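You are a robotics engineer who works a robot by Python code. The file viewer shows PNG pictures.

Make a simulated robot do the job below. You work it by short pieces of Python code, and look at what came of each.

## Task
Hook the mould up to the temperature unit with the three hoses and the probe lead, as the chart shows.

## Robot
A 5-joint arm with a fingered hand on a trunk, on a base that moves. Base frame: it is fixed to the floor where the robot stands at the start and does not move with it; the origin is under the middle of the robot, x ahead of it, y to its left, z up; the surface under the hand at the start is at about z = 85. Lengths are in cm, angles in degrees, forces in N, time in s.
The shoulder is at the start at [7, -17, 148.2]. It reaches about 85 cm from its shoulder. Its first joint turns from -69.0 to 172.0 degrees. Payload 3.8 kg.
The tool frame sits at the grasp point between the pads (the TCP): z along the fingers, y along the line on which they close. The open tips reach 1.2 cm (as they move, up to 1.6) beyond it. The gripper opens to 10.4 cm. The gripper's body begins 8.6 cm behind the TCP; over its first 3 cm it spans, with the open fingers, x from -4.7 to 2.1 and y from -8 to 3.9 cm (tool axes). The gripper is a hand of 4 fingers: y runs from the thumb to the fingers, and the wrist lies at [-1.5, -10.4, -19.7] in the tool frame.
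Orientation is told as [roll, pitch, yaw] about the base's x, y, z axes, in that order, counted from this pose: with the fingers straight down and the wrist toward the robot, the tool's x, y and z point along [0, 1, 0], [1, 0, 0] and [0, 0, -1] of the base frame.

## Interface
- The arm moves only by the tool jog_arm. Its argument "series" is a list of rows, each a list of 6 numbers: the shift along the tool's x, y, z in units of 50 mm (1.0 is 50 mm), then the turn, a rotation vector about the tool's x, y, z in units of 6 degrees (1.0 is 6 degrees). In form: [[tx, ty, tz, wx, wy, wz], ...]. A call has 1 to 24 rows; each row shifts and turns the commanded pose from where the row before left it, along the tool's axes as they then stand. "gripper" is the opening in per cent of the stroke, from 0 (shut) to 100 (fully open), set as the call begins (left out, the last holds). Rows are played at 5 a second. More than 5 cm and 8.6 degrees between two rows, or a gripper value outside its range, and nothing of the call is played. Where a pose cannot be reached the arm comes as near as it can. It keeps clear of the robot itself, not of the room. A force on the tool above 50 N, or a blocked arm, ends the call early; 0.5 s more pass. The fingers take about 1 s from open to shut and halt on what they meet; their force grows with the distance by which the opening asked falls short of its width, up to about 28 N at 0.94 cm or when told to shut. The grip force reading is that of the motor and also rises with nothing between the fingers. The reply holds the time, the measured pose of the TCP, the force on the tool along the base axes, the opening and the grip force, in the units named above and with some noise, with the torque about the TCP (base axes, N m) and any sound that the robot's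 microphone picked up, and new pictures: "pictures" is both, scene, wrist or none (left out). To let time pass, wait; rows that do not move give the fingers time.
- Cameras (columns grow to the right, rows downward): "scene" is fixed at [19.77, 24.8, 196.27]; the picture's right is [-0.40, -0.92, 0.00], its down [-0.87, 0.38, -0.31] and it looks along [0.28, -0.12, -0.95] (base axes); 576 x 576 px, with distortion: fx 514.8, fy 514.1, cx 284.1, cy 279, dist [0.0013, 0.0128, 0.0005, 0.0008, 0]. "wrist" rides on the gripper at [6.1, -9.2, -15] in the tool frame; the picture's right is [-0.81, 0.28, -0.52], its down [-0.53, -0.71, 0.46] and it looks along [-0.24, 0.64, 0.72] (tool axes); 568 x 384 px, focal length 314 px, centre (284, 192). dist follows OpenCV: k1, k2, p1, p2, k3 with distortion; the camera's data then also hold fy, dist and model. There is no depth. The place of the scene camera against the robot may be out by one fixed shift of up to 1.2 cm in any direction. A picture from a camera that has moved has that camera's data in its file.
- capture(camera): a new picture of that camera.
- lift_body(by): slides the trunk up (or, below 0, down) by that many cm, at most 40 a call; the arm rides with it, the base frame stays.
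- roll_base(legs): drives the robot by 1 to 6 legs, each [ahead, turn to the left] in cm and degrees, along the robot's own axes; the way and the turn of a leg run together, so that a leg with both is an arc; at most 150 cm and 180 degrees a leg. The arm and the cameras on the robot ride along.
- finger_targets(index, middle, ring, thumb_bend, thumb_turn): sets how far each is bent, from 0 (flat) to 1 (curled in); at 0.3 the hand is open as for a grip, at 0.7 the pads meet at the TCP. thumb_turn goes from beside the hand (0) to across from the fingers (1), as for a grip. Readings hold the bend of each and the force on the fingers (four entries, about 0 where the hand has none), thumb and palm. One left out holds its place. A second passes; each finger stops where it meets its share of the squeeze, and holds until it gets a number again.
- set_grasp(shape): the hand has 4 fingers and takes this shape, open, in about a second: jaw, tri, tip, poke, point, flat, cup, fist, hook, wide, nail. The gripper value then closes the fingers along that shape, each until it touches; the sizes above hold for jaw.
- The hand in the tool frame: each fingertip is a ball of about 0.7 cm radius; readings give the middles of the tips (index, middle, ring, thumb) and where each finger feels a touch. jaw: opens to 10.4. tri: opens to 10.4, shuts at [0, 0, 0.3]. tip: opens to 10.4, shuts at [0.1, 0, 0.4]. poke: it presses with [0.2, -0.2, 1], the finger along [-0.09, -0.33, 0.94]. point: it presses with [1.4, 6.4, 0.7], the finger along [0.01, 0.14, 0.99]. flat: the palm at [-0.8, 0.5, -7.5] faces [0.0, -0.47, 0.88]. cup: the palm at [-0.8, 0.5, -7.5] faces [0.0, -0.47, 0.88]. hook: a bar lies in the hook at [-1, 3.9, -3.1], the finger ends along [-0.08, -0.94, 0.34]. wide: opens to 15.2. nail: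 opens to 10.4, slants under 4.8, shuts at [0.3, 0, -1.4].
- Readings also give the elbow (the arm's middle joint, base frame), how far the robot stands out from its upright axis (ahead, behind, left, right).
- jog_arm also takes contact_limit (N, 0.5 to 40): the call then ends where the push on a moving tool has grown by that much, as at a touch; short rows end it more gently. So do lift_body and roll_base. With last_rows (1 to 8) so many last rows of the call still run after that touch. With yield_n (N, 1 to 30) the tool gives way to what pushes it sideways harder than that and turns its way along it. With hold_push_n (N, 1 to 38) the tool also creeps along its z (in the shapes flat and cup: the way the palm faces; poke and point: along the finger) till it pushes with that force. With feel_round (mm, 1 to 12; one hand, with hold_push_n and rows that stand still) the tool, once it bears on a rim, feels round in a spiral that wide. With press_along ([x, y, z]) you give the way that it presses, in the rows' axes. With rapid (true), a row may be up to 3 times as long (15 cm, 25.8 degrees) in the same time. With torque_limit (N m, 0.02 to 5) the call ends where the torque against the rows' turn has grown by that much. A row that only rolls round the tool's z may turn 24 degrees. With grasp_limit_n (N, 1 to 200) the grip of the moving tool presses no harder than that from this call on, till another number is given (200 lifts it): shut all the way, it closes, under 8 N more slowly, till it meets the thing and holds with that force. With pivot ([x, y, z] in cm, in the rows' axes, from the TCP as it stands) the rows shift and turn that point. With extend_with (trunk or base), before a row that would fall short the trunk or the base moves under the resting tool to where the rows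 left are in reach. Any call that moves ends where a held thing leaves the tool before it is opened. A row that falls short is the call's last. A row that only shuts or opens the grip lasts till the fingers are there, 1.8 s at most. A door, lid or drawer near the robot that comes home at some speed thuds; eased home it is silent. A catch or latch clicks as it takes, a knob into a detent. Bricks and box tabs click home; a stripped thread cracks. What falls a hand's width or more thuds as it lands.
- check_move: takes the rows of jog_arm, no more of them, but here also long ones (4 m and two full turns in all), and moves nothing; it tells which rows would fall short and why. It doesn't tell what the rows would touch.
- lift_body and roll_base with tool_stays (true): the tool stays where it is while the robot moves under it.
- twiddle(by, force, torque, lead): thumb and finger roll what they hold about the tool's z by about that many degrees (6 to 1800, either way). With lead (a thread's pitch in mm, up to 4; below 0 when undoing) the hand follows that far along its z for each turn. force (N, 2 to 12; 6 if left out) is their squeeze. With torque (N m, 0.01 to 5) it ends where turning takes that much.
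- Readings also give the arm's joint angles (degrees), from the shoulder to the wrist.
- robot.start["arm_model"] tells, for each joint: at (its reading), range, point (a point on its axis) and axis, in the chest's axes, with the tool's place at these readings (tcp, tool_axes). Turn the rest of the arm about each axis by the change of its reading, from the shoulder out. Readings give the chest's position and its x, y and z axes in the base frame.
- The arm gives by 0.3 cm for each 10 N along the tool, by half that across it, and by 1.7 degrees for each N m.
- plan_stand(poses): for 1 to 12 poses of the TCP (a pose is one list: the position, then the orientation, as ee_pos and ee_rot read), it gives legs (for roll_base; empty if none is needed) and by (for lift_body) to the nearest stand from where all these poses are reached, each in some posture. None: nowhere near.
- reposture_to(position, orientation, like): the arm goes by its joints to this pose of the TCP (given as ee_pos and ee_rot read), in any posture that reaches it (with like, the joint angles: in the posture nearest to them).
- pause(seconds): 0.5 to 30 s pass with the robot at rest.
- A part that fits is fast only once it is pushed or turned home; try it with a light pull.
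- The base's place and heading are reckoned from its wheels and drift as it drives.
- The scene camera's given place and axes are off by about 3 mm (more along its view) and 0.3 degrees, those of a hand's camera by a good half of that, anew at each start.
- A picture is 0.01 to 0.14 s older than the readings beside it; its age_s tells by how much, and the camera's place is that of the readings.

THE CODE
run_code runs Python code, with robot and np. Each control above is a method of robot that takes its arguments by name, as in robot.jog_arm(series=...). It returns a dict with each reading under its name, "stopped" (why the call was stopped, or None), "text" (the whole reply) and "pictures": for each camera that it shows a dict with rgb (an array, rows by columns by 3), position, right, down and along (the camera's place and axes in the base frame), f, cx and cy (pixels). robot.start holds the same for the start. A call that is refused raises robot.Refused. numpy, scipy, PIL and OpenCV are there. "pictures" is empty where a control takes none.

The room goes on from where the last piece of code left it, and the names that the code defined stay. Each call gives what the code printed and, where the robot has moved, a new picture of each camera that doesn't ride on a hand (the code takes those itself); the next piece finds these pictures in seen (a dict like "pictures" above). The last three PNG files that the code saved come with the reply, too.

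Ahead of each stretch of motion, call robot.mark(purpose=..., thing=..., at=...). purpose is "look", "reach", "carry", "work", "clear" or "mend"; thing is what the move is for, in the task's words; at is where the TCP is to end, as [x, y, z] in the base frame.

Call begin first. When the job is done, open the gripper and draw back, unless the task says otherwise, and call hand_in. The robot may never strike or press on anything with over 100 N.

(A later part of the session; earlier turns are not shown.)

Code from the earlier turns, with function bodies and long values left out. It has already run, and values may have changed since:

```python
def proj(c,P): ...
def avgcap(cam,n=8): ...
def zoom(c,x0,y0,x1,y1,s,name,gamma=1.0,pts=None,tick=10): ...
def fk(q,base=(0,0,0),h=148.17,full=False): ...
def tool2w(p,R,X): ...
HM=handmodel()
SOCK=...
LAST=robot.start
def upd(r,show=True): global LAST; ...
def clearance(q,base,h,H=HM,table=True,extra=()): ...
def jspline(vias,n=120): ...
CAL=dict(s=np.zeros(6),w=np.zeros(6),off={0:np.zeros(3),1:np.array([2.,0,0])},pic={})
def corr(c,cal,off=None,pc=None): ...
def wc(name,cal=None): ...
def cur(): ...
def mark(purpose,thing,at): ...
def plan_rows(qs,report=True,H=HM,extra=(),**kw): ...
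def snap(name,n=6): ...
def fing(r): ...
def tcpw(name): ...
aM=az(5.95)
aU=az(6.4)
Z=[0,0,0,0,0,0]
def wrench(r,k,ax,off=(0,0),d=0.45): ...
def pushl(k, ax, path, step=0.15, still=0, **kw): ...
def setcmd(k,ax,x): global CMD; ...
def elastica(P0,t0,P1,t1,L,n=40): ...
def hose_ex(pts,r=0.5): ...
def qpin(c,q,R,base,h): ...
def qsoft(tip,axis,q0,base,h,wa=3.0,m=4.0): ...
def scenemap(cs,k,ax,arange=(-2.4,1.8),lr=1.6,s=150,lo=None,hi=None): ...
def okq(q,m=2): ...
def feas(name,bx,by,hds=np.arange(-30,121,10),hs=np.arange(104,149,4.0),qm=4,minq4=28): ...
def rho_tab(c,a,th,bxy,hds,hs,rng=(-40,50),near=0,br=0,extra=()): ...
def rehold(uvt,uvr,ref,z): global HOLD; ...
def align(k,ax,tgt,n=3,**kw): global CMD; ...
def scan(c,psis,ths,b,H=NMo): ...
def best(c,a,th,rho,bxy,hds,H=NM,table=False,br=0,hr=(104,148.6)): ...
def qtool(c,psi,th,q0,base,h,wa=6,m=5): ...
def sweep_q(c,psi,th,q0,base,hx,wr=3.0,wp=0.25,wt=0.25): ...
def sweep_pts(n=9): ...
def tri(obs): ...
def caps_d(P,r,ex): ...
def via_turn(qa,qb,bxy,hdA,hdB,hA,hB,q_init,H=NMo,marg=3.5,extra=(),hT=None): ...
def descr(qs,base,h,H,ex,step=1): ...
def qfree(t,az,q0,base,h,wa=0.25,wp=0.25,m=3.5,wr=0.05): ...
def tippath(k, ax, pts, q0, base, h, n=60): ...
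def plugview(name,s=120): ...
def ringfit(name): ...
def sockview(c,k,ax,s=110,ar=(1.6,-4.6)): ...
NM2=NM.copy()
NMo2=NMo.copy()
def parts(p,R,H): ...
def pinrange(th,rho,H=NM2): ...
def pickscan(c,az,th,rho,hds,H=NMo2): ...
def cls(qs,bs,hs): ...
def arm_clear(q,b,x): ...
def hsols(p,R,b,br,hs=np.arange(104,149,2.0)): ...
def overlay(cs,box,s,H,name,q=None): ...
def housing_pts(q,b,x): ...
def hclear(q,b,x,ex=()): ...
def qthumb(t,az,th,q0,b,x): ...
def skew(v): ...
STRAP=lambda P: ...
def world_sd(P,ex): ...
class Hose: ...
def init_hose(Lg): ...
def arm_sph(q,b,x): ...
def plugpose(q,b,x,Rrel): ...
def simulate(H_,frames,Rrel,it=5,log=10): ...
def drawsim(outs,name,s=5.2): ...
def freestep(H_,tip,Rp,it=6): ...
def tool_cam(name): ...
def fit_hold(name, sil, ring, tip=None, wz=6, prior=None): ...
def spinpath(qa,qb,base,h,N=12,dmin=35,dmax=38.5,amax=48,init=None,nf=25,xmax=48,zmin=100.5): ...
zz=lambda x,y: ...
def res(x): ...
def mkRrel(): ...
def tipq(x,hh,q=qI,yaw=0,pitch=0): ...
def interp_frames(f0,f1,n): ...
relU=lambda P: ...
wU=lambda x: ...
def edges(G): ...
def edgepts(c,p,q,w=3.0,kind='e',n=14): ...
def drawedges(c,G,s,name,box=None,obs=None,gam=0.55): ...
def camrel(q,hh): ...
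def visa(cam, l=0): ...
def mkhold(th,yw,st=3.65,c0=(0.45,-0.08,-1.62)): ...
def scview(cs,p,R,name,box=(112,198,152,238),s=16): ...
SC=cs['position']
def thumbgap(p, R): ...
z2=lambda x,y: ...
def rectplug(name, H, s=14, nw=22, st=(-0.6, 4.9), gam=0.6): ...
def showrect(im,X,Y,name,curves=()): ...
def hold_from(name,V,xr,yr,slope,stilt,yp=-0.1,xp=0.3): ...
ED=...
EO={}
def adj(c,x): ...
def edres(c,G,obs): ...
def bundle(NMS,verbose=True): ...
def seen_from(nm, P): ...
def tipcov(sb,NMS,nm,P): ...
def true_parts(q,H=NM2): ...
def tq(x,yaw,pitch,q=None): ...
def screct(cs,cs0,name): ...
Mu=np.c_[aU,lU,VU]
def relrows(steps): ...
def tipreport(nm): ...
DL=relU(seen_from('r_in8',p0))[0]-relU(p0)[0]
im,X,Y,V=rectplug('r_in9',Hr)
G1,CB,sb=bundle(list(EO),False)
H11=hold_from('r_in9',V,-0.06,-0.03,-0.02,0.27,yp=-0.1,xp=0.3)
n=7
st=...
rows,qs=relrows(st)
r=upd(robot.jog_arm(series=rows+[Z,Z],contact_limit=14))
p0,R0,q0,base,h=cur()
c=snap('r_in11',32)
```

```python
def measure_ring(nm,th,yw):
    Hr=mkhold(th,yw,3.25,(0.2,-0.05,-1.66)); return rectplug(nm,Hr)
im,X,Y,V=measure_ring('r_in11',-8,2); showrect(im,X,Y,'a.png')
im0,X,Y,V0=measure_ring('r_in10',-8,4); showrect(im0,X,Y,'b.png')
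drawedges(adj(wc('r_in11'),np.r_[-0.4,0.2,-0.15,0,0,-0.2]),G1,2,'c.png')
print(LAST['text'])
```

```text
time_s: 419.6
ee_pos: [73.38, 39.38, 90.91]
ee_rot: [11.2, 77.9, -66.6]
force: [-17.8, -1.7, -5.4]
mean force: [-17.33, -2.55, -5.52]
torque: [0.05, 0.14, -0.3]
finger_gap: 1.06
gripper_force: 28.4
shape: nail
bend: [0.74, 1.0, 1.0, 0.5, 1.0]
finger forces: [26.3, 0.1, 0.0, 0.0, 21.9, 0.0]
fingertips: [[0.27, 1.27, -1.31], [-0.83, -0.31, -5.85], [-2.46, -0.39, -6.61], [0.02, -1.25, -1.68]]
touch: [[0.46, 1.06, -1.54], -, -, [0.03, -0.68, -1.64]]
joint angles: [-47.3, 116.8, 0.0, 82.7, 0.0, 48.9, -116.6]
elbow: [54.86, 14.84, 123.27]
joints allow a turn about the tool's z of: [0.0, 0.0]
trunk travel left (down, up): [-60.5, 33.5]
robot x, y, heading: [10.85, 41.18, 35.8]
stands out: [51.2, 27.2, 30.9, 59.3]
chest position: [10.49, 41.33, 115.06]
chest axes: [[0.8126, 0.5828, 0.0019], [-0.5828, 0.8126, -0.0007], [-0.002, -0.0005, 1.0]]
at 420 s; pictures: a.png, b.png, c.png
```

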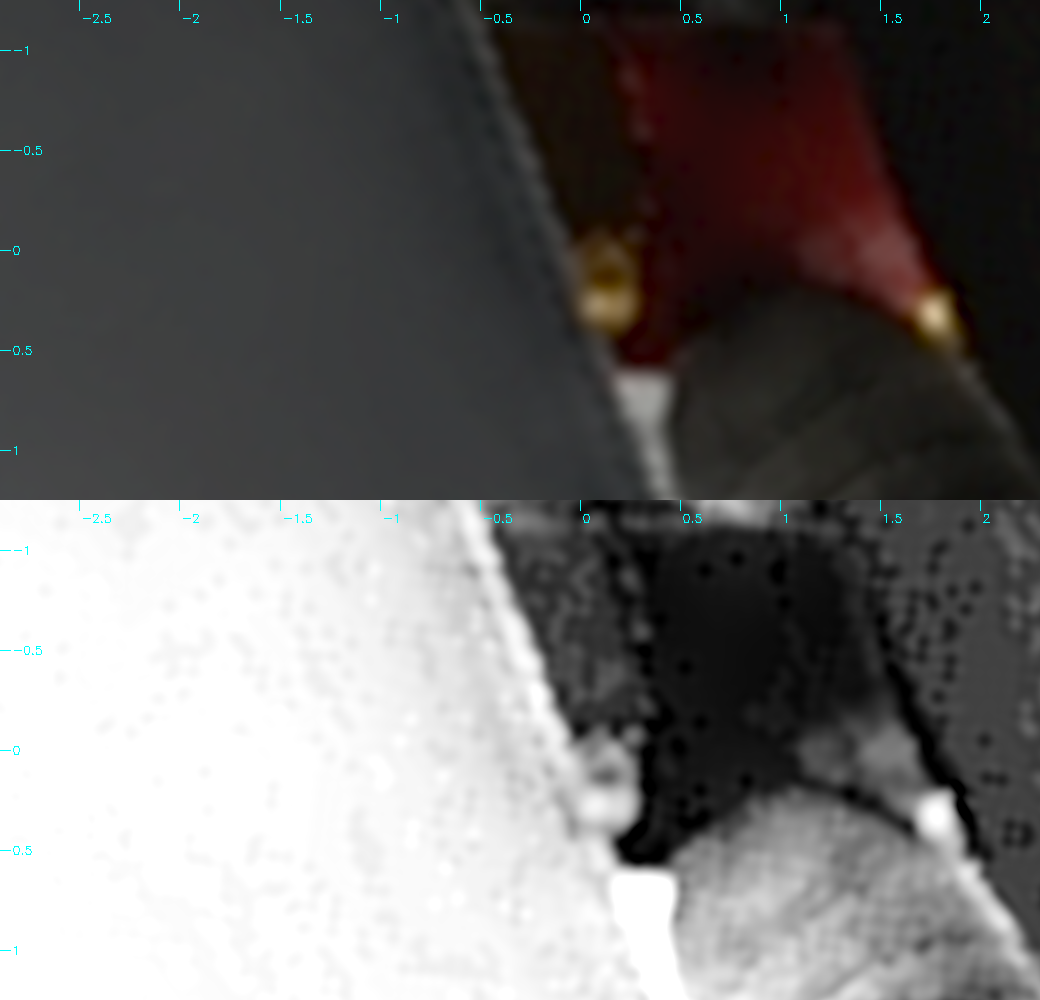

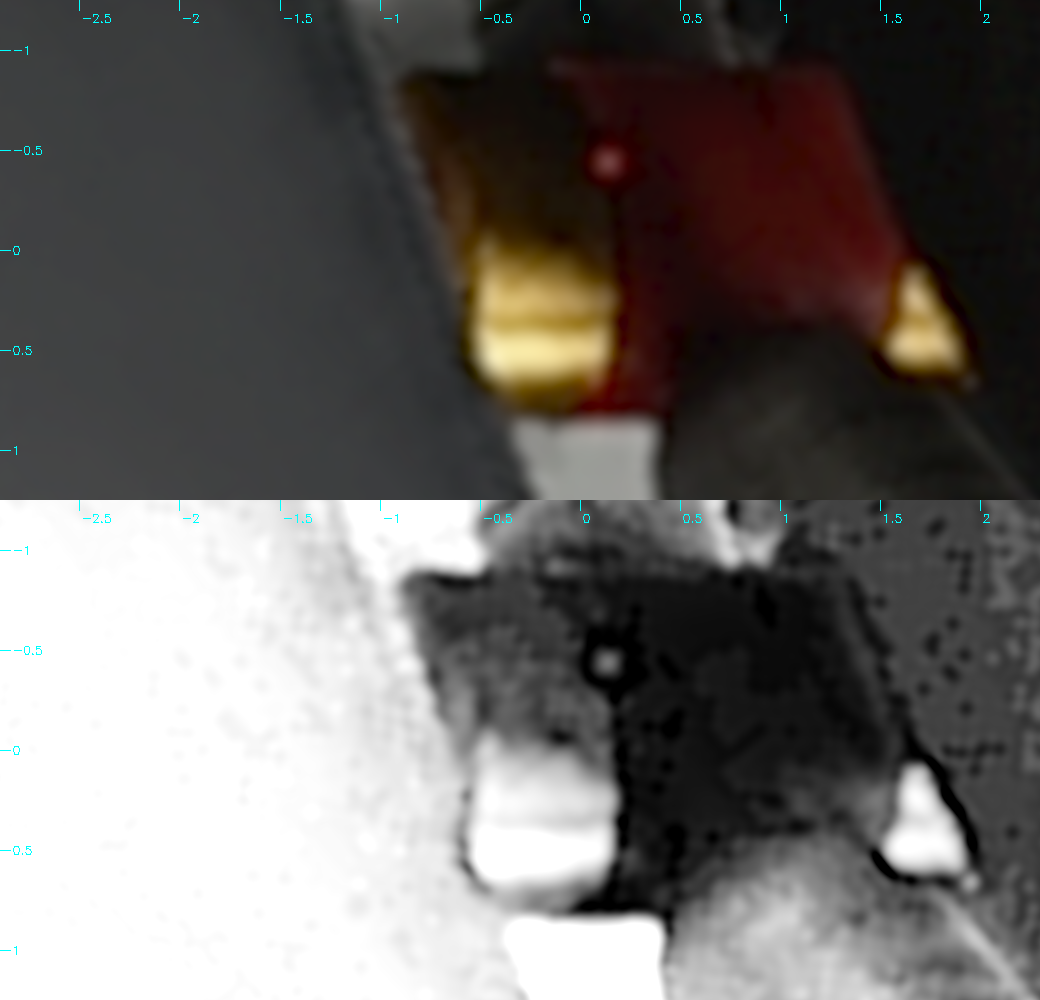

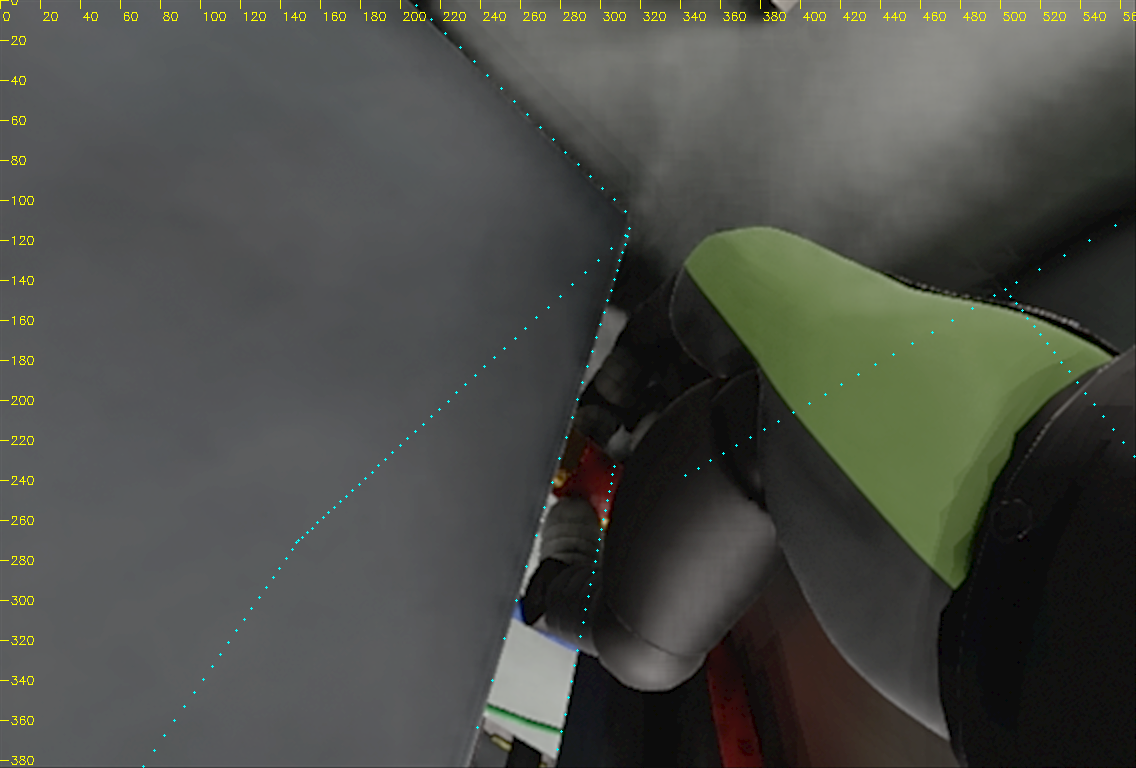

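```python
ED['r_in11']=dict(U_fr=((301,155),(291,192)),P_bo=((288,330),(281,362)))
c=wc('r_in11'); EO['r_in11']={k:edgepts(c,*v,3.0)[0] for k,v in ED['r_in11'].items()}; EO['r_in11']['U_fr']=np.array([EO['r_in11']['U_fr'][0],edgepts(c,(254,315),(236,378),3)[0][1]])
c=wc('r_in10'); drawedges(adj(c,np.r_[-0.4,0.2,-0.15,0,0,-0.2]),G1,2,'c.png')
def autoedge(nm,k,ts,w=4):
    c=adj(wc(nm),np.r_[-0.4,0.2,-0.15,0,0,-0.2]); E,cu=edges(G1); A,B,r_=E[k]; n=np.cross(A-c['position'],B-A); n/=np.linalg.norm(n); n*=np.sign(n@(A-cu))
    U=proj(c,A+n*r_+np.linspace(0,0.9,200)[:,None]*(B-A)); i=[np.abs(U[:,1]-t).argmin() for t in ts]; return edgepts(wc(nm),U[i[0]],U[i[1]],w)[0]
EO['r_in10']=dict(U_fr=np.array([autoedge('r_in10','U_fr',(160,200))[0],autoedge('r_in10','U_fr',(305,378))[1]]),P_bo=autoedge('r_in10','P_bo',(330,360)))
G1,CB,sb=bundle(list(EO),False)
def ringpos(nm,V,x,y):
    P=seen_from(nm,V['m']+V['e1']*x+V['e2']*y); o=relU(CB[nm]['position'])[0]; u=relU(P)[0]-o
    for name,j,val in (('l=0',1,0.0),('v=-0.1',2,-0.1)): print(nm,name,(o+u*(val-o[j])/u[j]),'tip depth %.2f'%((o+u*(val-o[j])/u[j])[0]+2.39))
ringpos('r_in10',V0,-0.08,-0.03); ringpos('r_in11',V,0.12,-0.26)
for nm in ('r_in10','r_in11'):
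    p,R=tcpw(nm); pp=seen_from(nm,p); print(nm,'pinch',relU(seen_from(nm,p+R@np.array([0.2,0,-1.55]))),'hand x',R[:,0]@Mu,parts(pp,R,NM2))
```

```text
r_in10 l=0 [-1.25  0.   -0.28] tip depth 1.14
r_in10 v=-0.1 [-1.16 -0.16 -0.1 ] tip depth 1.23
r_in11 l=0 [-1.24  0.   -0.27] tip depth 1.15
r_in11 v=-0.1 [-1.16 -0.15 -0.1 ] tip depth 1.23
r_in10 pinch [[-2.2   0.16 -0.35]] hand x [0.99 0.12 0.05] (array([2.2 , 3.46, 0.8 , 0.82, 3.67, 5.32, 1.52]), array([30, 57, 55, 35, 33, 58,  5]))
r_in11 pinch [[-1.9   0.19 -0.06]] hand x [0.99 0.12 0.04] (array([2.47, 3.86, 1.16, 0.49, 3.25, 5.17, 1.84]), array([30, 57, 55, 35, 33, 58,  5]))
at 420 s; pictures: c.png
```

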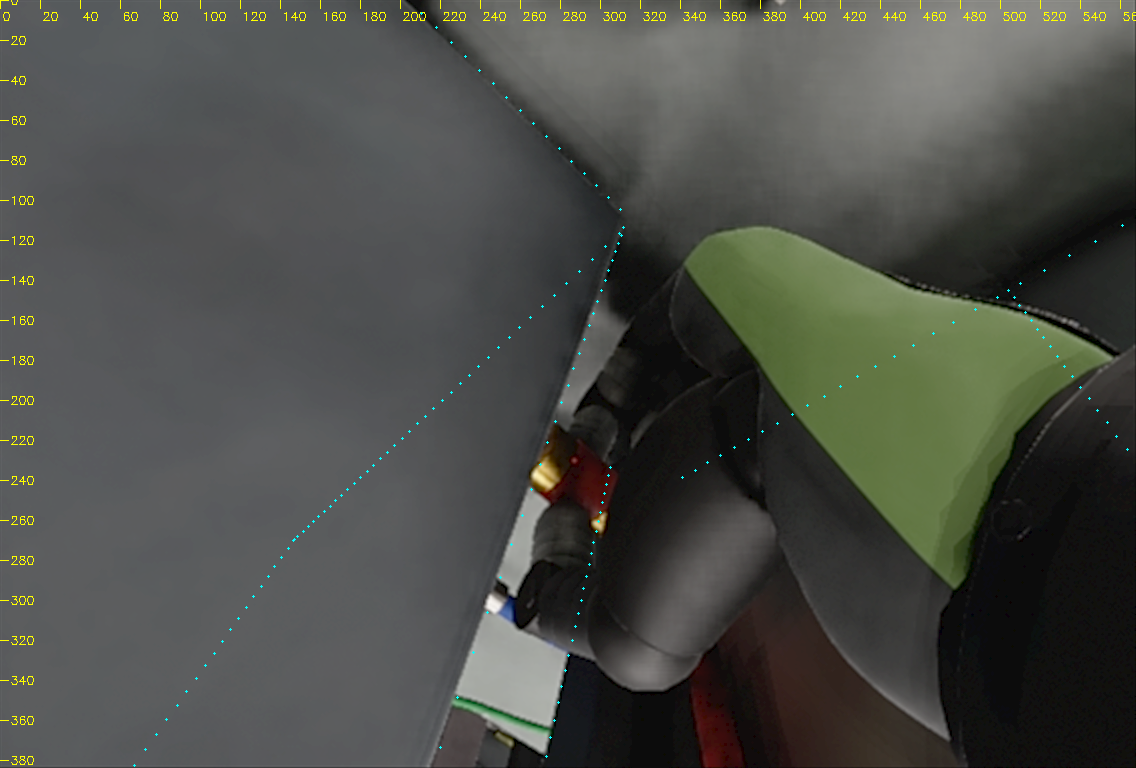

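```python
st=[((0.0,-0.02,-0.11),-0.5,0),((0.04,-0.04,-0.2),-1.0,0),((0.14,-0.05,-0.22),-1.5,0),((0.25,-0.06,-0.22),-2,0),((0.36,-0.07,-0.22),-2,0)]
rows,qs=relrows(st); print(true_parts(qs[-1])[0],hclear(qs[-1],base,h))
r=upd(robot.jog_arm(series=rows+[Z,Z],contact_limit=12)); CMD=None; fing(r); wrench(r,'INx',aU,d=0.6); print(r['torque'])
p0,R0,q0,base,h=cur(); print('pinch',relU(p0+R0@np.array([0.26,-0.1,-1.65]))[0]+DL)
c=snap('r_in12',32); im,X,Y,V=measure_ring('r_in12',-8,2); showrect(im,X,Y,'a.png')
```

```text
[2.93 3.74 1.18 0.2  3.59 4.9  1.39] 1.6661784056111877
t 421.2 stop None pos [73.9, 39.41, 90.73] rot [13.0, 77.4, -66.4] F [-16.5, -0.4, -0.5] gap 1.05 gf 28.2
   q [-47.2, 116.6, 83.0, 47.2, -115.7] base [10.85, 41.19, 35.8] chest [10.44, 41.36, 115.06]
   | mean force: [-16.05, 0.2, -1.29]
   | touch: [[0.47, 0.96, -1.55], -, -, [-0.1, -0.83, -1.68]]
   | joints allow a turn about the tool's z of: [0.0, 0.0]
   | heard: snap
  ff [24.4, 0.1, 0.0, 0.0, 24.6, 0.0] tips [0.45, 1.21, -1.2] [0.02, -1.25, -1.68] touch [[0.47, 0.96, -1.55], None, None, [-0.1, -0.83, -1.68]] bend [0.74, 1.0, 1.0, 0.5, 1.0]
  F [-15.95   1.77  -1.29] M about hole [-0.02  0.15 -0.06]
[-0.02, 0.1, -0.28]
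pinch [-1.36  0.04 -0.14]
at 421 s; pictures: scene, a.png
```

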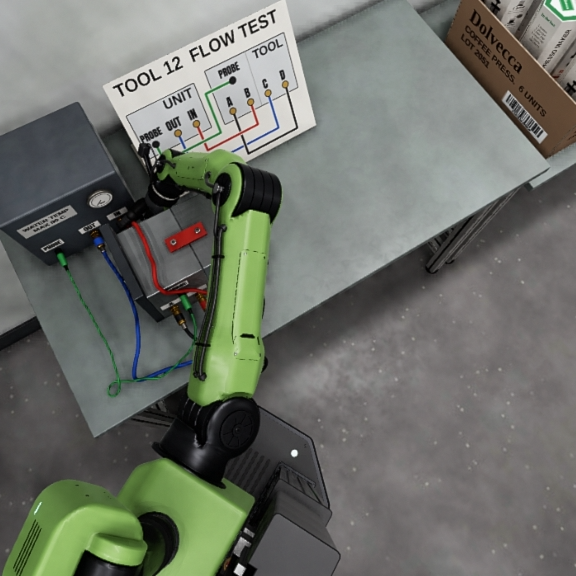

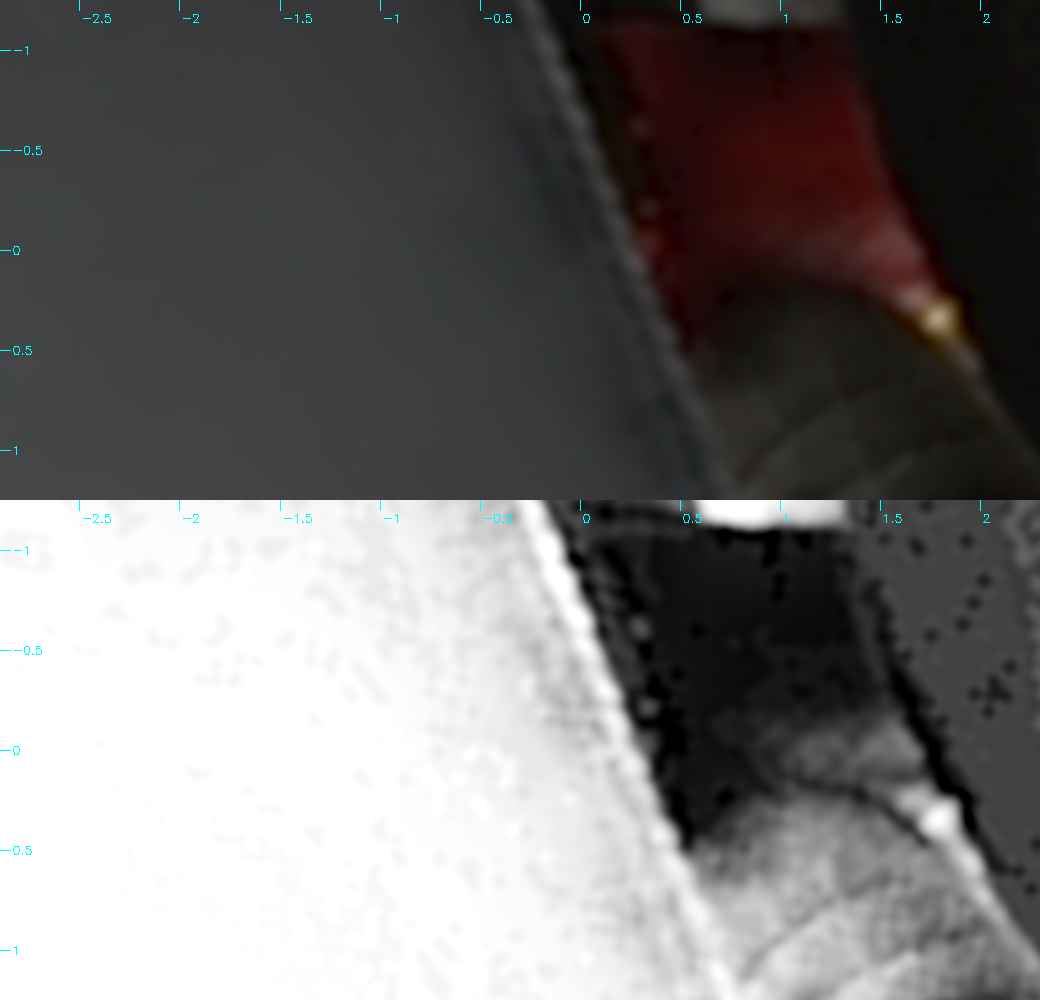

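```python
st=[((-x,0.04*x,0.0),0,0) for x in (0.2,0.45,0.7,0.88,1.0)]
rows,qs=relrows(st)
r=upd(robot.jog_arm(series=rows+[Z,Z])); CMD=None; fing(r); wrench(r,'INx',aU,d=0.6); print(r['torque'])
p0,R0,q0,base,h=cur(); print('pinch',relU(p0+R0@np.array([0.26,-0.1,-1.65]))[0]+DL)
c=snap('r_in13',32); im,X,Y,V=measure_ring('r_in13',-8,2); showrect(im,X,Y,'a.png')
```

```text
t 422.7 stop None pos [73.62, 39.42, 90.88] rot [19.0, 79.4, -60.7] F [4.5, 3.1, -2.9] gap 1.05 gf 28.0
   q [-46.0, 114.2, 84.2, 46.8, -117.3] base [10.87, 41.2, 35.8] chest [10.86, 41.57, 115.45]
   | mean force: [2.79, 4.03, -3.73]
   | touch: [[0.45, 0.98, -1.46], -, -, [0.15, -0.72, -1.55]]
   | joints allow a turn about the tool's z of: [0.0, 0.0]
  ff [25.5, 0.0, 0.0, 0.1, 23.2, 0.0] tips [0.45, 1.21, -1.2] [0.16, -1.18, -1.56] touch [[0.45, 0.98, -1.46], None, None, [0.15, -0.72, -1.55]] bend [0.74, 1.0, 1.0, 0.5, 1.0]
  F [ 3.17  3.74 -3.73] M about hole [-0.02 -0.05 -0.04]
[0.03, 0.06, 0.11]
pinch [-1.64  0.06 -0.05]
at 423 s; pictures: scene, a.png
```

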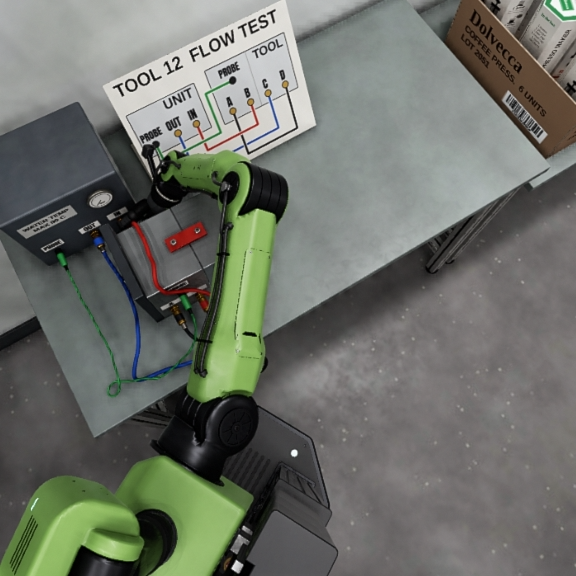

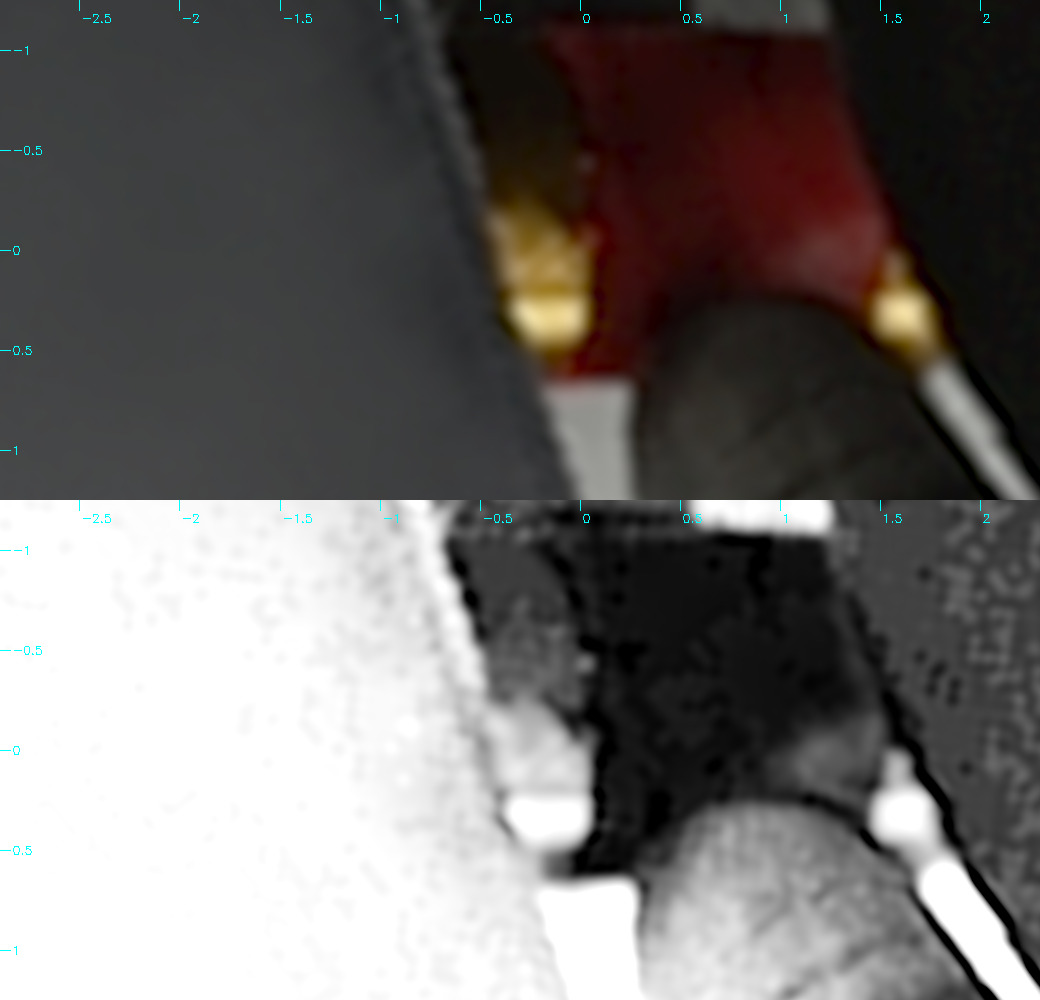

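```python
rows,qs=relrows([((-0.12,0.03,-0.04),0,0),((-0.22,0.06,-0.08),0,0)])
r=upd(robot.jog_arm(series=rows+[Z,Z])); CMD=None; fing(r); wrench(r,'INx',aU,d=0.6)
p0,R0,q0,base,h=cur(); print('pinch',relU(p0+R0@np.array([0.26,-0.1,-1.65]))[0]+DL)
c=snap('r_in14',32); im,X,Y,V=measure_ring('r_in14',-8,2); showrect(im,X,Y,'a.png')
for d,dy,dp in (((0,0,0),0,0),((-0.1,-1.2,0.15),1,0),((-0.3,-2.4,0.5),4,-2),((-0.3,-2.6,1.2),5,-3)):
    rows,qs=relrows([(d,dy,dp)]); q=qs[0]
    M=np.array([np.r_[parts(fk(q,base,hh)[0]+Mu@(DL+[0.2,0,0]),fk(q,base,hh)[1],NMo2)[0],hclear(q,base,hh)] for hh in np.arange(h,h+30,1.0)]); print(d,dy,dp,q.round(0),M[0],'min on ascent',M.min(0))
print(NMo2[[0,6,28,31,35]], robot.start['ee_pos'],robot.start['ee_rot'],robot.start['joint angles'])
```

```text
t 423.6 stop None pos [73.47, 39.39, 91.01] rot [19.9, 79.8, -59.9] F [7.7, 5.9, -2.2] gap 1.04 gf 28.4
   q [-45.8, 113.8, 84.4, 46.8, -117.5] base [10.86, 41.19, 35.8] chest [10.89, 41.46, 115.53]
   | mean force: [7.28, 5.42, -2.54]
   | touch: [[0.36, 1.03, -1.5], -, -, [0.12, -0.78, -1.66]]
   | joints allow a turn about the tool's z of: [0.0, 0.0]
  ff [24.9, 0.0, 0.0, 0.0, 23.4, 0.0] tips [0.45, 1.21, -1.2] [0.16, -1.18, -1.56] touch [[0.36, 1.03, -1.5], None, None, [0.12, -0.78, -1.66]] bend [0.74, 1.0, 1.0, 0.5, 1.0]
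  F [ 7.78  4.68 -2.54] M about hole [ 0.   -0.04 -0.12]
pinch [-1.8   0.04  0.07]
(0, 0, 0) 0 0 [ -46.  114.   84.   47. -118.] [2.7  2.98 0.84 0.45 2.77 5.17 1.34 1.26] min on ascent [2.7  2.98 0.84 0.45 0.47 5.17 1.34 1.26]
(-0.1, -1.2, 0.15) 1 0 [ -46.  112.   82.   50. -119.] [3.3  1.73 1.02 0.9  2.91 4.5  1.41 1.19] min on ascent [3.3  1.73 1.02 0.9  0.81 4.5  1.41 1.19]
(-0.3, -2.4, 0.5) 4 -2 [ -48.  113.   78.   57. -120.] [3.99 1.71 1.54 1.29 2.76 3.99 1.76 1.53] min on ascent [3.99 1.71 1.54 1.29 1.29 3.99 1.76 1.53]
(-0.3, -2.6, 1.2) 5 -3 [ -48.  114.   77.   60. -120.] [4.17 2.15 1.64 1.27 2.25 4.15 2.43 2.06] min on ascent [4.17 2.15 1.64 1.27 1.31 4.15 2.43 2.06]
[[ 0.25  1.85 -1.47  0.7 ]
 [ 0.7   4.5  -4.4   0.9 ]
 [ 0.2  -2.2  -1.5   0.78]
 [ 0.25 -4.3  -2.2   1.  ]
 [ 0.35 -2.6  -6.8   2.05]] [49.81, -32.79, 115.37] [0.0, 0.0, -0.1] [-53.0, 136.2, 0.0, 114.4, 0.0, -24.3, 136.2]
at 424 s; pictures: scene, a.png
```

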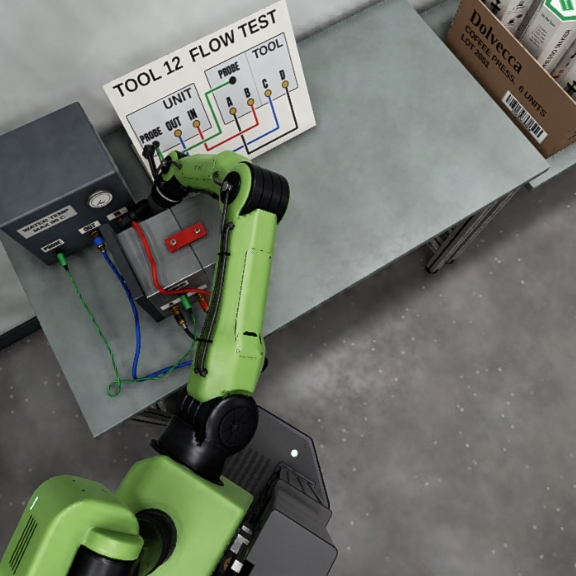

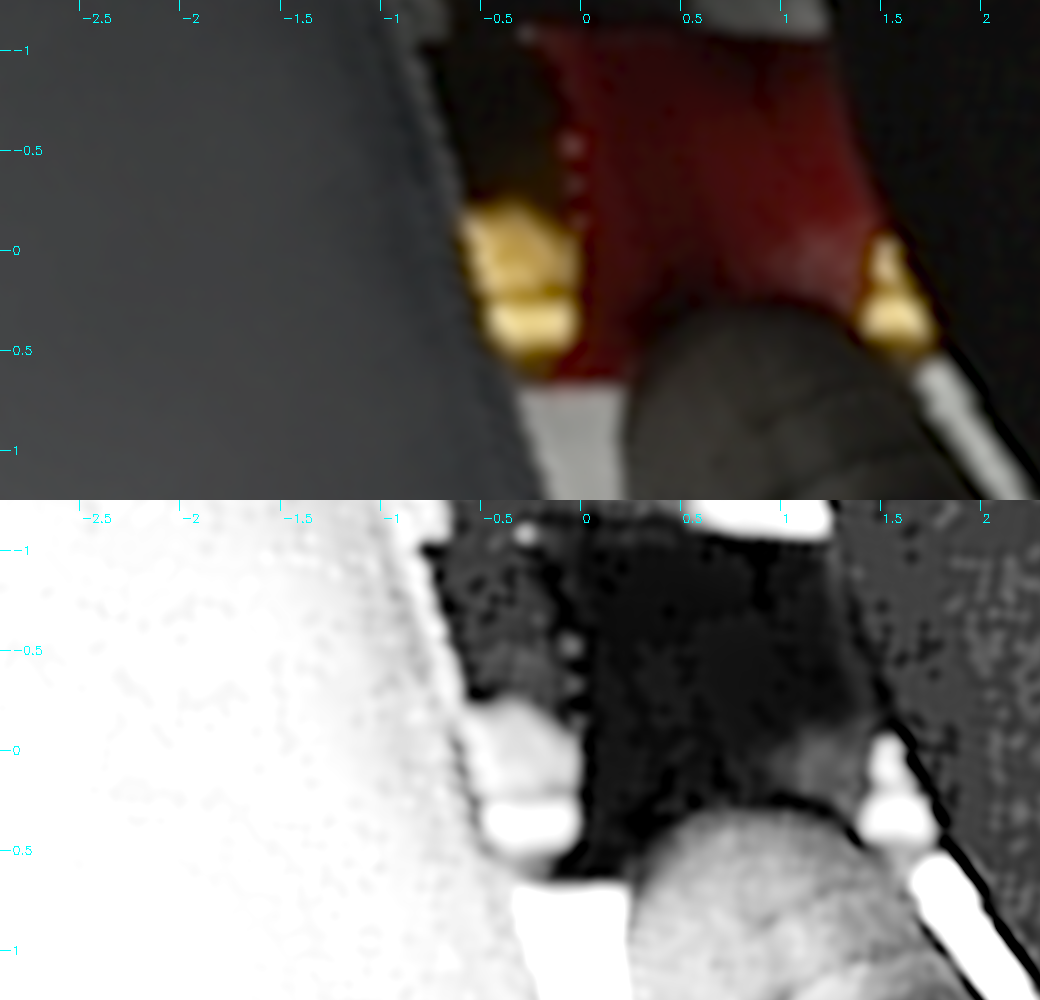

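```python
st=[((0.15,0.08,-0.04),0,0),((0.25,0.14,-0.08),0,0),((0.25,0.14,-0.08),0,0),((0.22,-0.15,-0.04),0.3,0),((0.15,-0.7,0.05),1,-0.3),((0.05,-1.4,0.2),2.3,-1),((-0.05,-2.05,0.45),3.7,-2),((-0.1,-2.45,0.9),4.7,-2.7),((-0.1,-2.55,1.2),5,-3)]
rows,qs=relrows(st)
cl=np.array([np.r_[true_parts(q,NMo2)[0],hclear(q,base,h)] for q in qs]); print(cl.min(0)); t=robot.check_move(series=rows)['text']; print(t)
p0,R0,q0,base,h=cur(); mark('clear','red hose plug in IN',p0+Mu@np.array([-0.3,-2.6,28.0]))
if t.startswith('every row'):
    r=upd(robot.jog_arm(series=rows,gripper=18)); CMD=None; fing(r)
    p0,R0,q0,base,h=cur(); print('pinch',relU(p0+R0@np.array([0.26,-0.1,-1.65]))[0]+DL)
    c=snap('r_in15',16); zoom(c,160,120,420,384,4,'a.png',0.5,tick=20)
    cs=corr(avgcap('scene',32),CAL['s']); zoom(cs,80,180,190,290,8,'b.png',0.55)
```

```text
[2.79 2.22 0.98 0.19 2.11 3.97 1.33 1.44]
every row is in reach
fingertips at the last pose, as now bent (base frame): [[74.1, 35.3, 91.0], [74.0, 30.8, 93.2], [72.6, 29.7, 93.4], [73.8, 35.3, 93.5]]
t 425.9 stop None pos [73.3, 36.7, 92.13] rot [2.4, 81.4, -72.0] F [-1.3, -0.3, 0.0] gap 1.84 gf 0.1
   q [-47.7, 114.6, 76.0, 60.1, -119.5] base [10.85, 41.19, 35.8] chest [10.73, 41.4, 115.21]
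   | joints allow a turn about the tool's z of: [0.0, 0.0]
  ff [0.1, 0.0, 0.0, 0.1, 0.0, 0.0] tips [0.33, 1.78, -1.35] [0.15, -1.69, -1.54] touch None bend [0.72, 0.93, 0.95, 0.5, 1.0]
pinch [-2.07 -2.58  1.15]
at 426 s; pictures: scene, a.png, b.png
```

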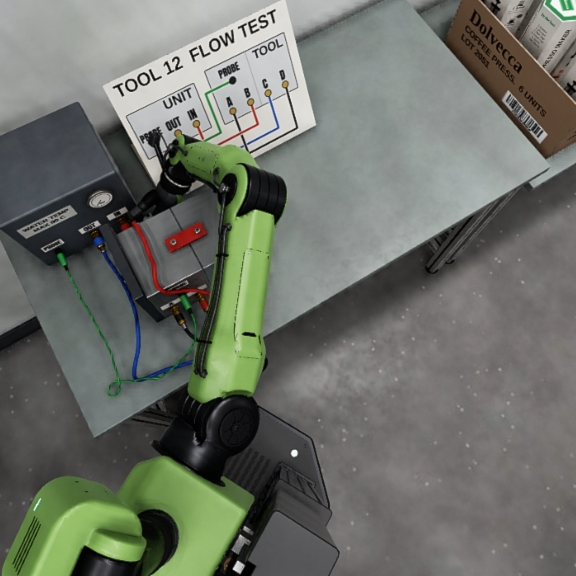

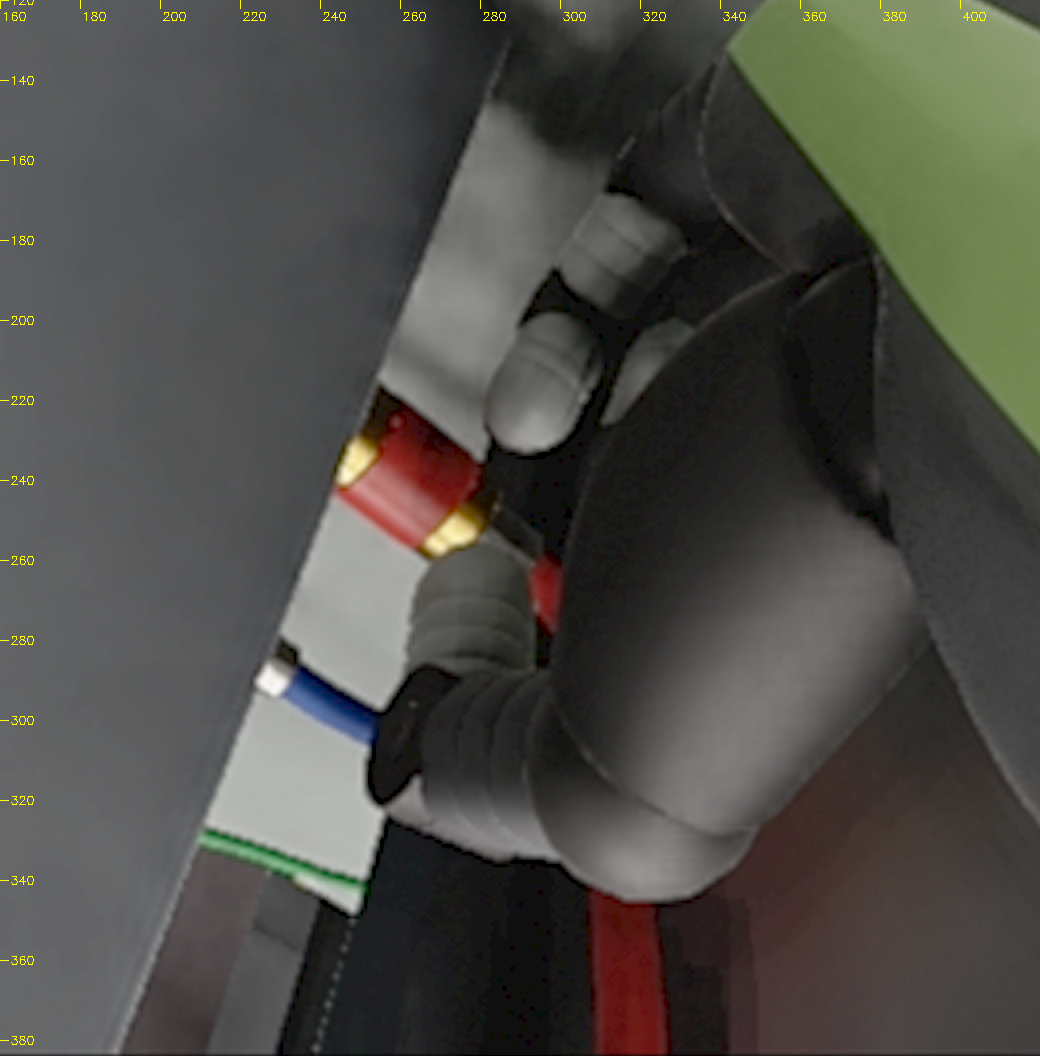

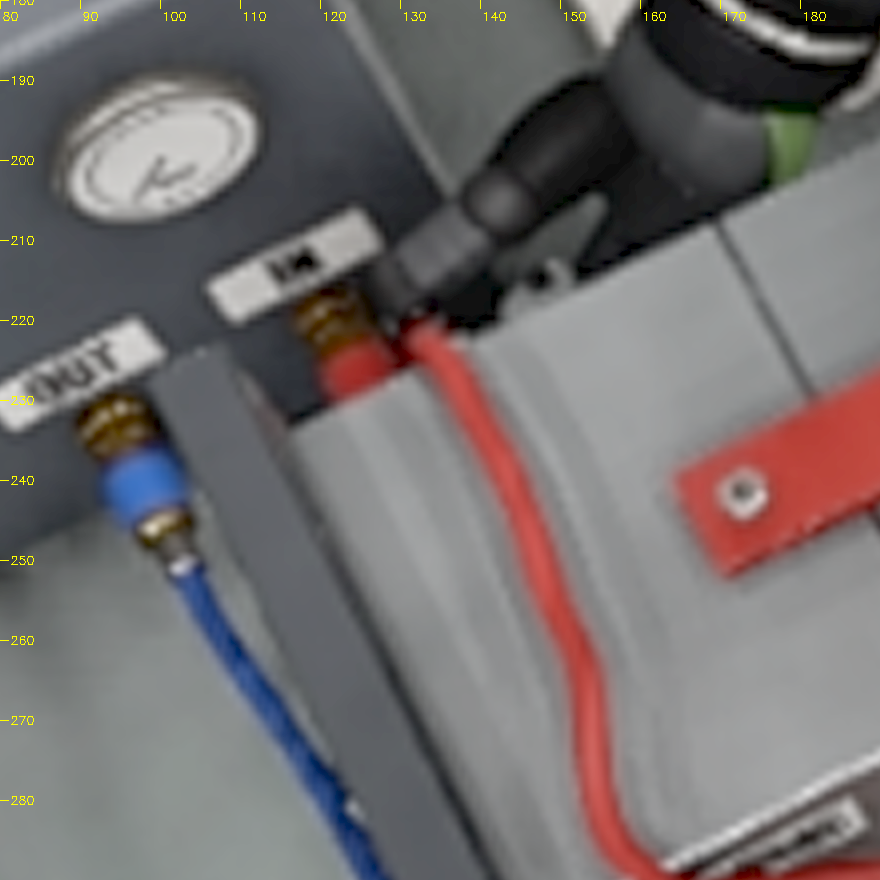

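```python
p0,R0,q0,base,h=cur()
M=np.array([np.r_[parts(fk(q0,base,hh)[0]+Mu@(DL+[0.2,0,0]),fk(q0,base,hh)[1],NMo2)[0],hclear(q0,base,hh)] for hh in np.arange(h,h+26,1.0)]); print(M.min(0))
if M.min()>0.8:
    r=upd(robot.lift_body(by=22)); CMD=None; fing(r)
    c=snap('r_in16',16); zoom(c,0,0,568,384,2,'a.png',0.6,tick=20)
    p0,R0,q0,base,h=cur(); print(p0,q0,h)
```

```text
[4.23 2.24 1.68 1.23 1.28 4.04 2.29 2.1 ]
t 428.9 stop None pos [73.36, 36.59, 114.0] rot [2.4, 81.4, -72.1] F [0.1, 0.2, -0.5] gap 1.84 gf 0.0
   q [-47.8, 114.6, 76.1, 59.9, -119.6] base [10.85, 41.19, 35.7] chest [10.93, 41.44, 137.3]
  ff [0.1, 0.0, 0.1, 0.0, 0.1, 0.0] tips [0.33, 1.78, -1.35] [0.15, -1.69, -1.54] touch None bend [0.72, 0.93, 0.95, 0.5, 1.0]
[ 74.72  36.74 114.  ] [ -47.8  114.6   76.1   59.9 -119.6] 137.3
at 429 s; pictures: scene, a.png
```

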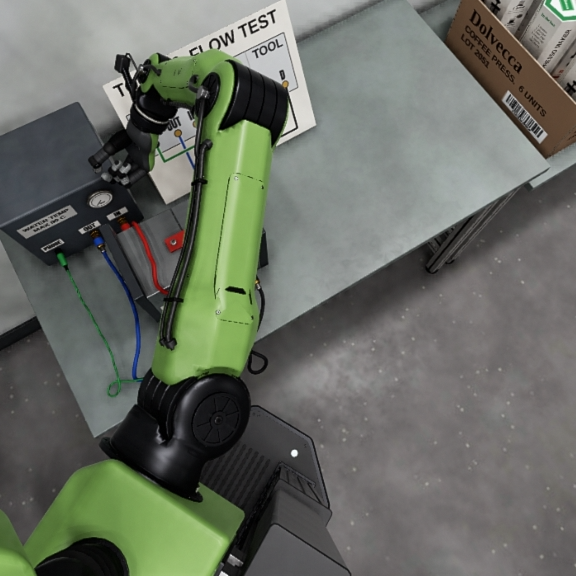

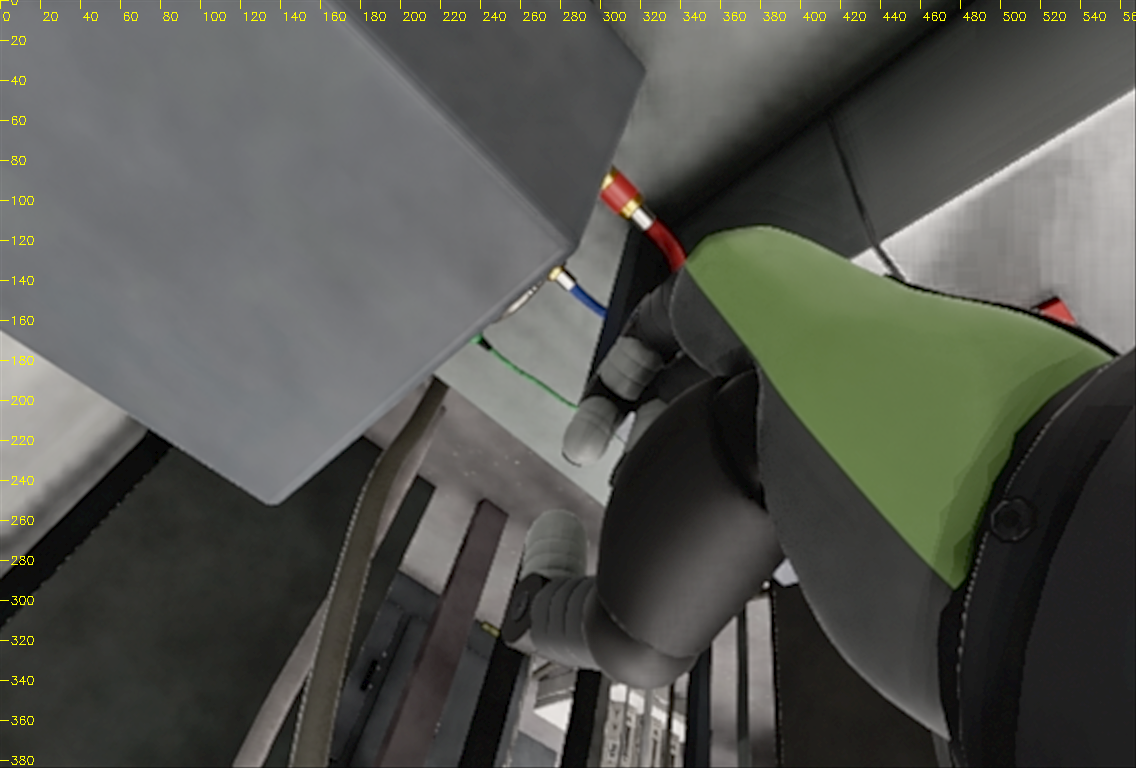

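```python
p0,R0,q0,base,h=cur()
TG=np.array([SOCK[k]-(aM if k in('A','B','C','D','MP') else aU)*t for k in ('A','B','C','D','MP','IN','OUT','UP') for t in (0,4)])
def occl(q):
    p,R,J=fk(q,base,h,True); t=np.linspace(0,1,10)[:,None]
    S=np.vstack([np.c_[J[1]+(J[2]-J[1])*t,np.full(10,7.0)],np.c_[J[2]+(J[3]-J[2])*t,np.full(10,5.0)],np.c_[tool2w(p,R,NM2[:,:3]),NM2[:,3]+2]])
    D=TG-SC; D/=np.linalg.norm(D,axis=1)[:,None]; return (np.linalg.norm(np.cross(S[:,None,:3]-SC,D[None]),axis=2)-S[:,3:4]).min()
best=[]
for a1 in range(-60,-19,8):
  for a2 in range(50,115,8):
    for a4 in range(76,135,10):
      for a6 in (60,40):
        q=np.array([a1,a2,a4,a6,q0[4]],float); p,R=fk(q,base,h)
        if p[2]<112: continue
        oc=occl(q)
        if oc<0.5: continue
        cl=clearance(q,base,h,HM)
        if min(cl)<14: continue
        best.append((np.abs(q-q0).max()+0.3*np.abs(q-q0).sum(),q,p,oc,cl))
best.sort(key=lambda x:x[0])
for b_ in best[:10]: print(round(b_[0]),b_[1],b_[2].round(0),round(b_[3],1),np.round(b_[4],1))
```

```text
at 429 s; pictures: none, as the robot has not moved
```

```python
print(fk(q0,base,h,True)[2].round(1))
best=[]
for a1 in range(-62,0,8):
  for a2 in range(10,115,10):
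    for a4 in range(76,141,16):
      for a6 in (60,30):
        q=np.array([a1,a2,a4,a6,q0[4]],float); p,R=fk(q,base,h)
        if p[2]<104: continue
        cl=clearance(q,base,h,HM)
        if min(cl)<12: continue
        best.append((occl(q),np.abs(q-q0).max()+0.3*np.abs(q-q0).sum(),q,p,cl))
best.sort(key=lambda x:-min(x[0],0)*10+x[1])
for b_ in best[:15]: print(round(b_[0],1),round(b_[1]),b_[2],b_[3].round(0),np.round(b_[4],1))
for hd in (36.4,25,15,5):
    b0=base; base=(b0[0],b0[1],hd); print(hd,occl(q0),fk(q0,base,h)[0].round(0),np.round(clearance(q0,base,h,HM),1)); base=b0
```

```text
[[ 23.8  36.8 137.3]
 [ 27.9  31.3 137.3]
 [ 56.3  13.8 144.6]
 [ 78.4  19.2 127.5]
 [ 77.3  22.9 123.5]]
-5.6 25 [ -30.   110.    76.    60.  -119.6] [ 79.  38. 126.] [13.9 25.7]
-5.6 29 [ -30.   110.    92.    60.  -119.6] [ 69.  44. 125.] [13.9 23.4]
-5.9 35 [ -22.   110.    76.    60.  -119.6] [ 80.  39. 133.] [19.8 29.6]
-5.9 40 [ -22.   110.    92.    60.  -119.6] [ 70.  45. 130.] [18.8 27.6]
-6.6 38 [ -22.   100.    76.    60.  -119.6] [ 80.  37. 128.] [15.4 25. ]
-5.6 48 [ -30.   110.   108.    60.  -119.6] [ 57.  47. 125.] [16.  21.5]
-5.9 48 [ -22.   110.    76.    30.  -119.6] [ 91.  36. 133.] [17.1 29.6]
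-6.3 45 [ -14.   110.    76.    60.  -119.6] [ 80.  39. 139.] [25.9 33.8]
-6.6 43 [ -22.   100.    92.    60.  -119.6] [ 70.  43. 128.] [15.6 23.6]
-6.3 46 [ -22.    90.    92.    60.  -119.6] [ 70.  42. 125.] [12.7 18.9]
-5.9 51 [ -22.   110.   108.    60.  -119.6] [ 59.  48. 130.] [20.5 25.4]
-5.9 53 [ -22.   110.    92.    30.  -119.6] [ 81.  44. 130.] [16.7 27.6]
-6.3 50 [ -14.   110.    92.    60.  -119.6] [ 70.  45. 136.] [23.7 32.1]
-6.2 51 [ -14.    90.    76.    60.  -119.6] [ 80.  35. 130.] [15.9 23.2]
-6.7 48 [ -14.   100.    76.    60.  -119.6] [ 80.  37. 135.] [20.9 28.2]
36.4 -5.934500145161655 [ 75.  37. 114.] [ 3.5 20.2]
25 -5.154252524944653 [ 73.  25. 114.] [ 8.5 21.3]
15 -0.42694834055953024 [ 69.  14. 114.] [ 7.4 25.2]
5 4.553056281923718 [ 64.   5. 114.] [10.9 30.1]
at 429 s; pictures: none, as the robot has not moved
```

```python
qZ=np.array([-36,112,98,48,-119.6]); qs=jspline([q0,qZ],30)
print([np.round(clearance(q,base,h,HM),1) for q in qs[::5]],fk(qZ,base,h)[0])
b=np.array(base,float); L_,T_=-12,-36; n=12
for i in range(n):
    hd=np.radians(b[2]+T_/n/2); b=b+[L_/n*np.cos(hd),L_/n*np.sin(hd),T_/n]
    if i%3==2:
        b0=base; base=tuple(b); print(b.round(1),fk(qZ,base,h)[0].round(0),np.round(clearance(qZ,base,h,HM),1),'view %.1f'%occl(qZ)); base=b0
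CMD=None; rows,poses=plan_rows(qs,H=HM); print(robot.check_move(series=rows)['text'])
```

```text
[array([ 3.5, 20.2]), array([ 4.3, 20.6]), array([ 5.3, 20.1]), array([ 6.5, 19.8]), array([ 7.7, 19.6]), array([ 9. , 19.7])] [ 67.5   45.62 119.04]
[ 9.7 39.2 27.4] [ 65.  35. 119.] [12.9 21.7] view -3.4
[ 6.9 38.  18.4] [ 61.  26. 119.] [12.3 22.5] view 4.3
[ 4.  37.3  9.4] [ 55.  17. 119.] [11.5 26.3] view 4.9
[ 1.  37.   0.4] [ 49.   8. 119.] [15.3 33.4] view 9.1
rows 6 max [0.19 0.27 0.47 0.4  0.17 0.2 ] hand clear 4.0 at 0 arm 19.6
every row is in reach
fingertips at the last pose, as now bent (base frame): [[67.1, 44.5, 117.4], [67.0, 40.8, 119.3], [65.8, 39.4, 119.5], [66.8, 44.1, 120.8]]
at 429 s; pictures: scene
```

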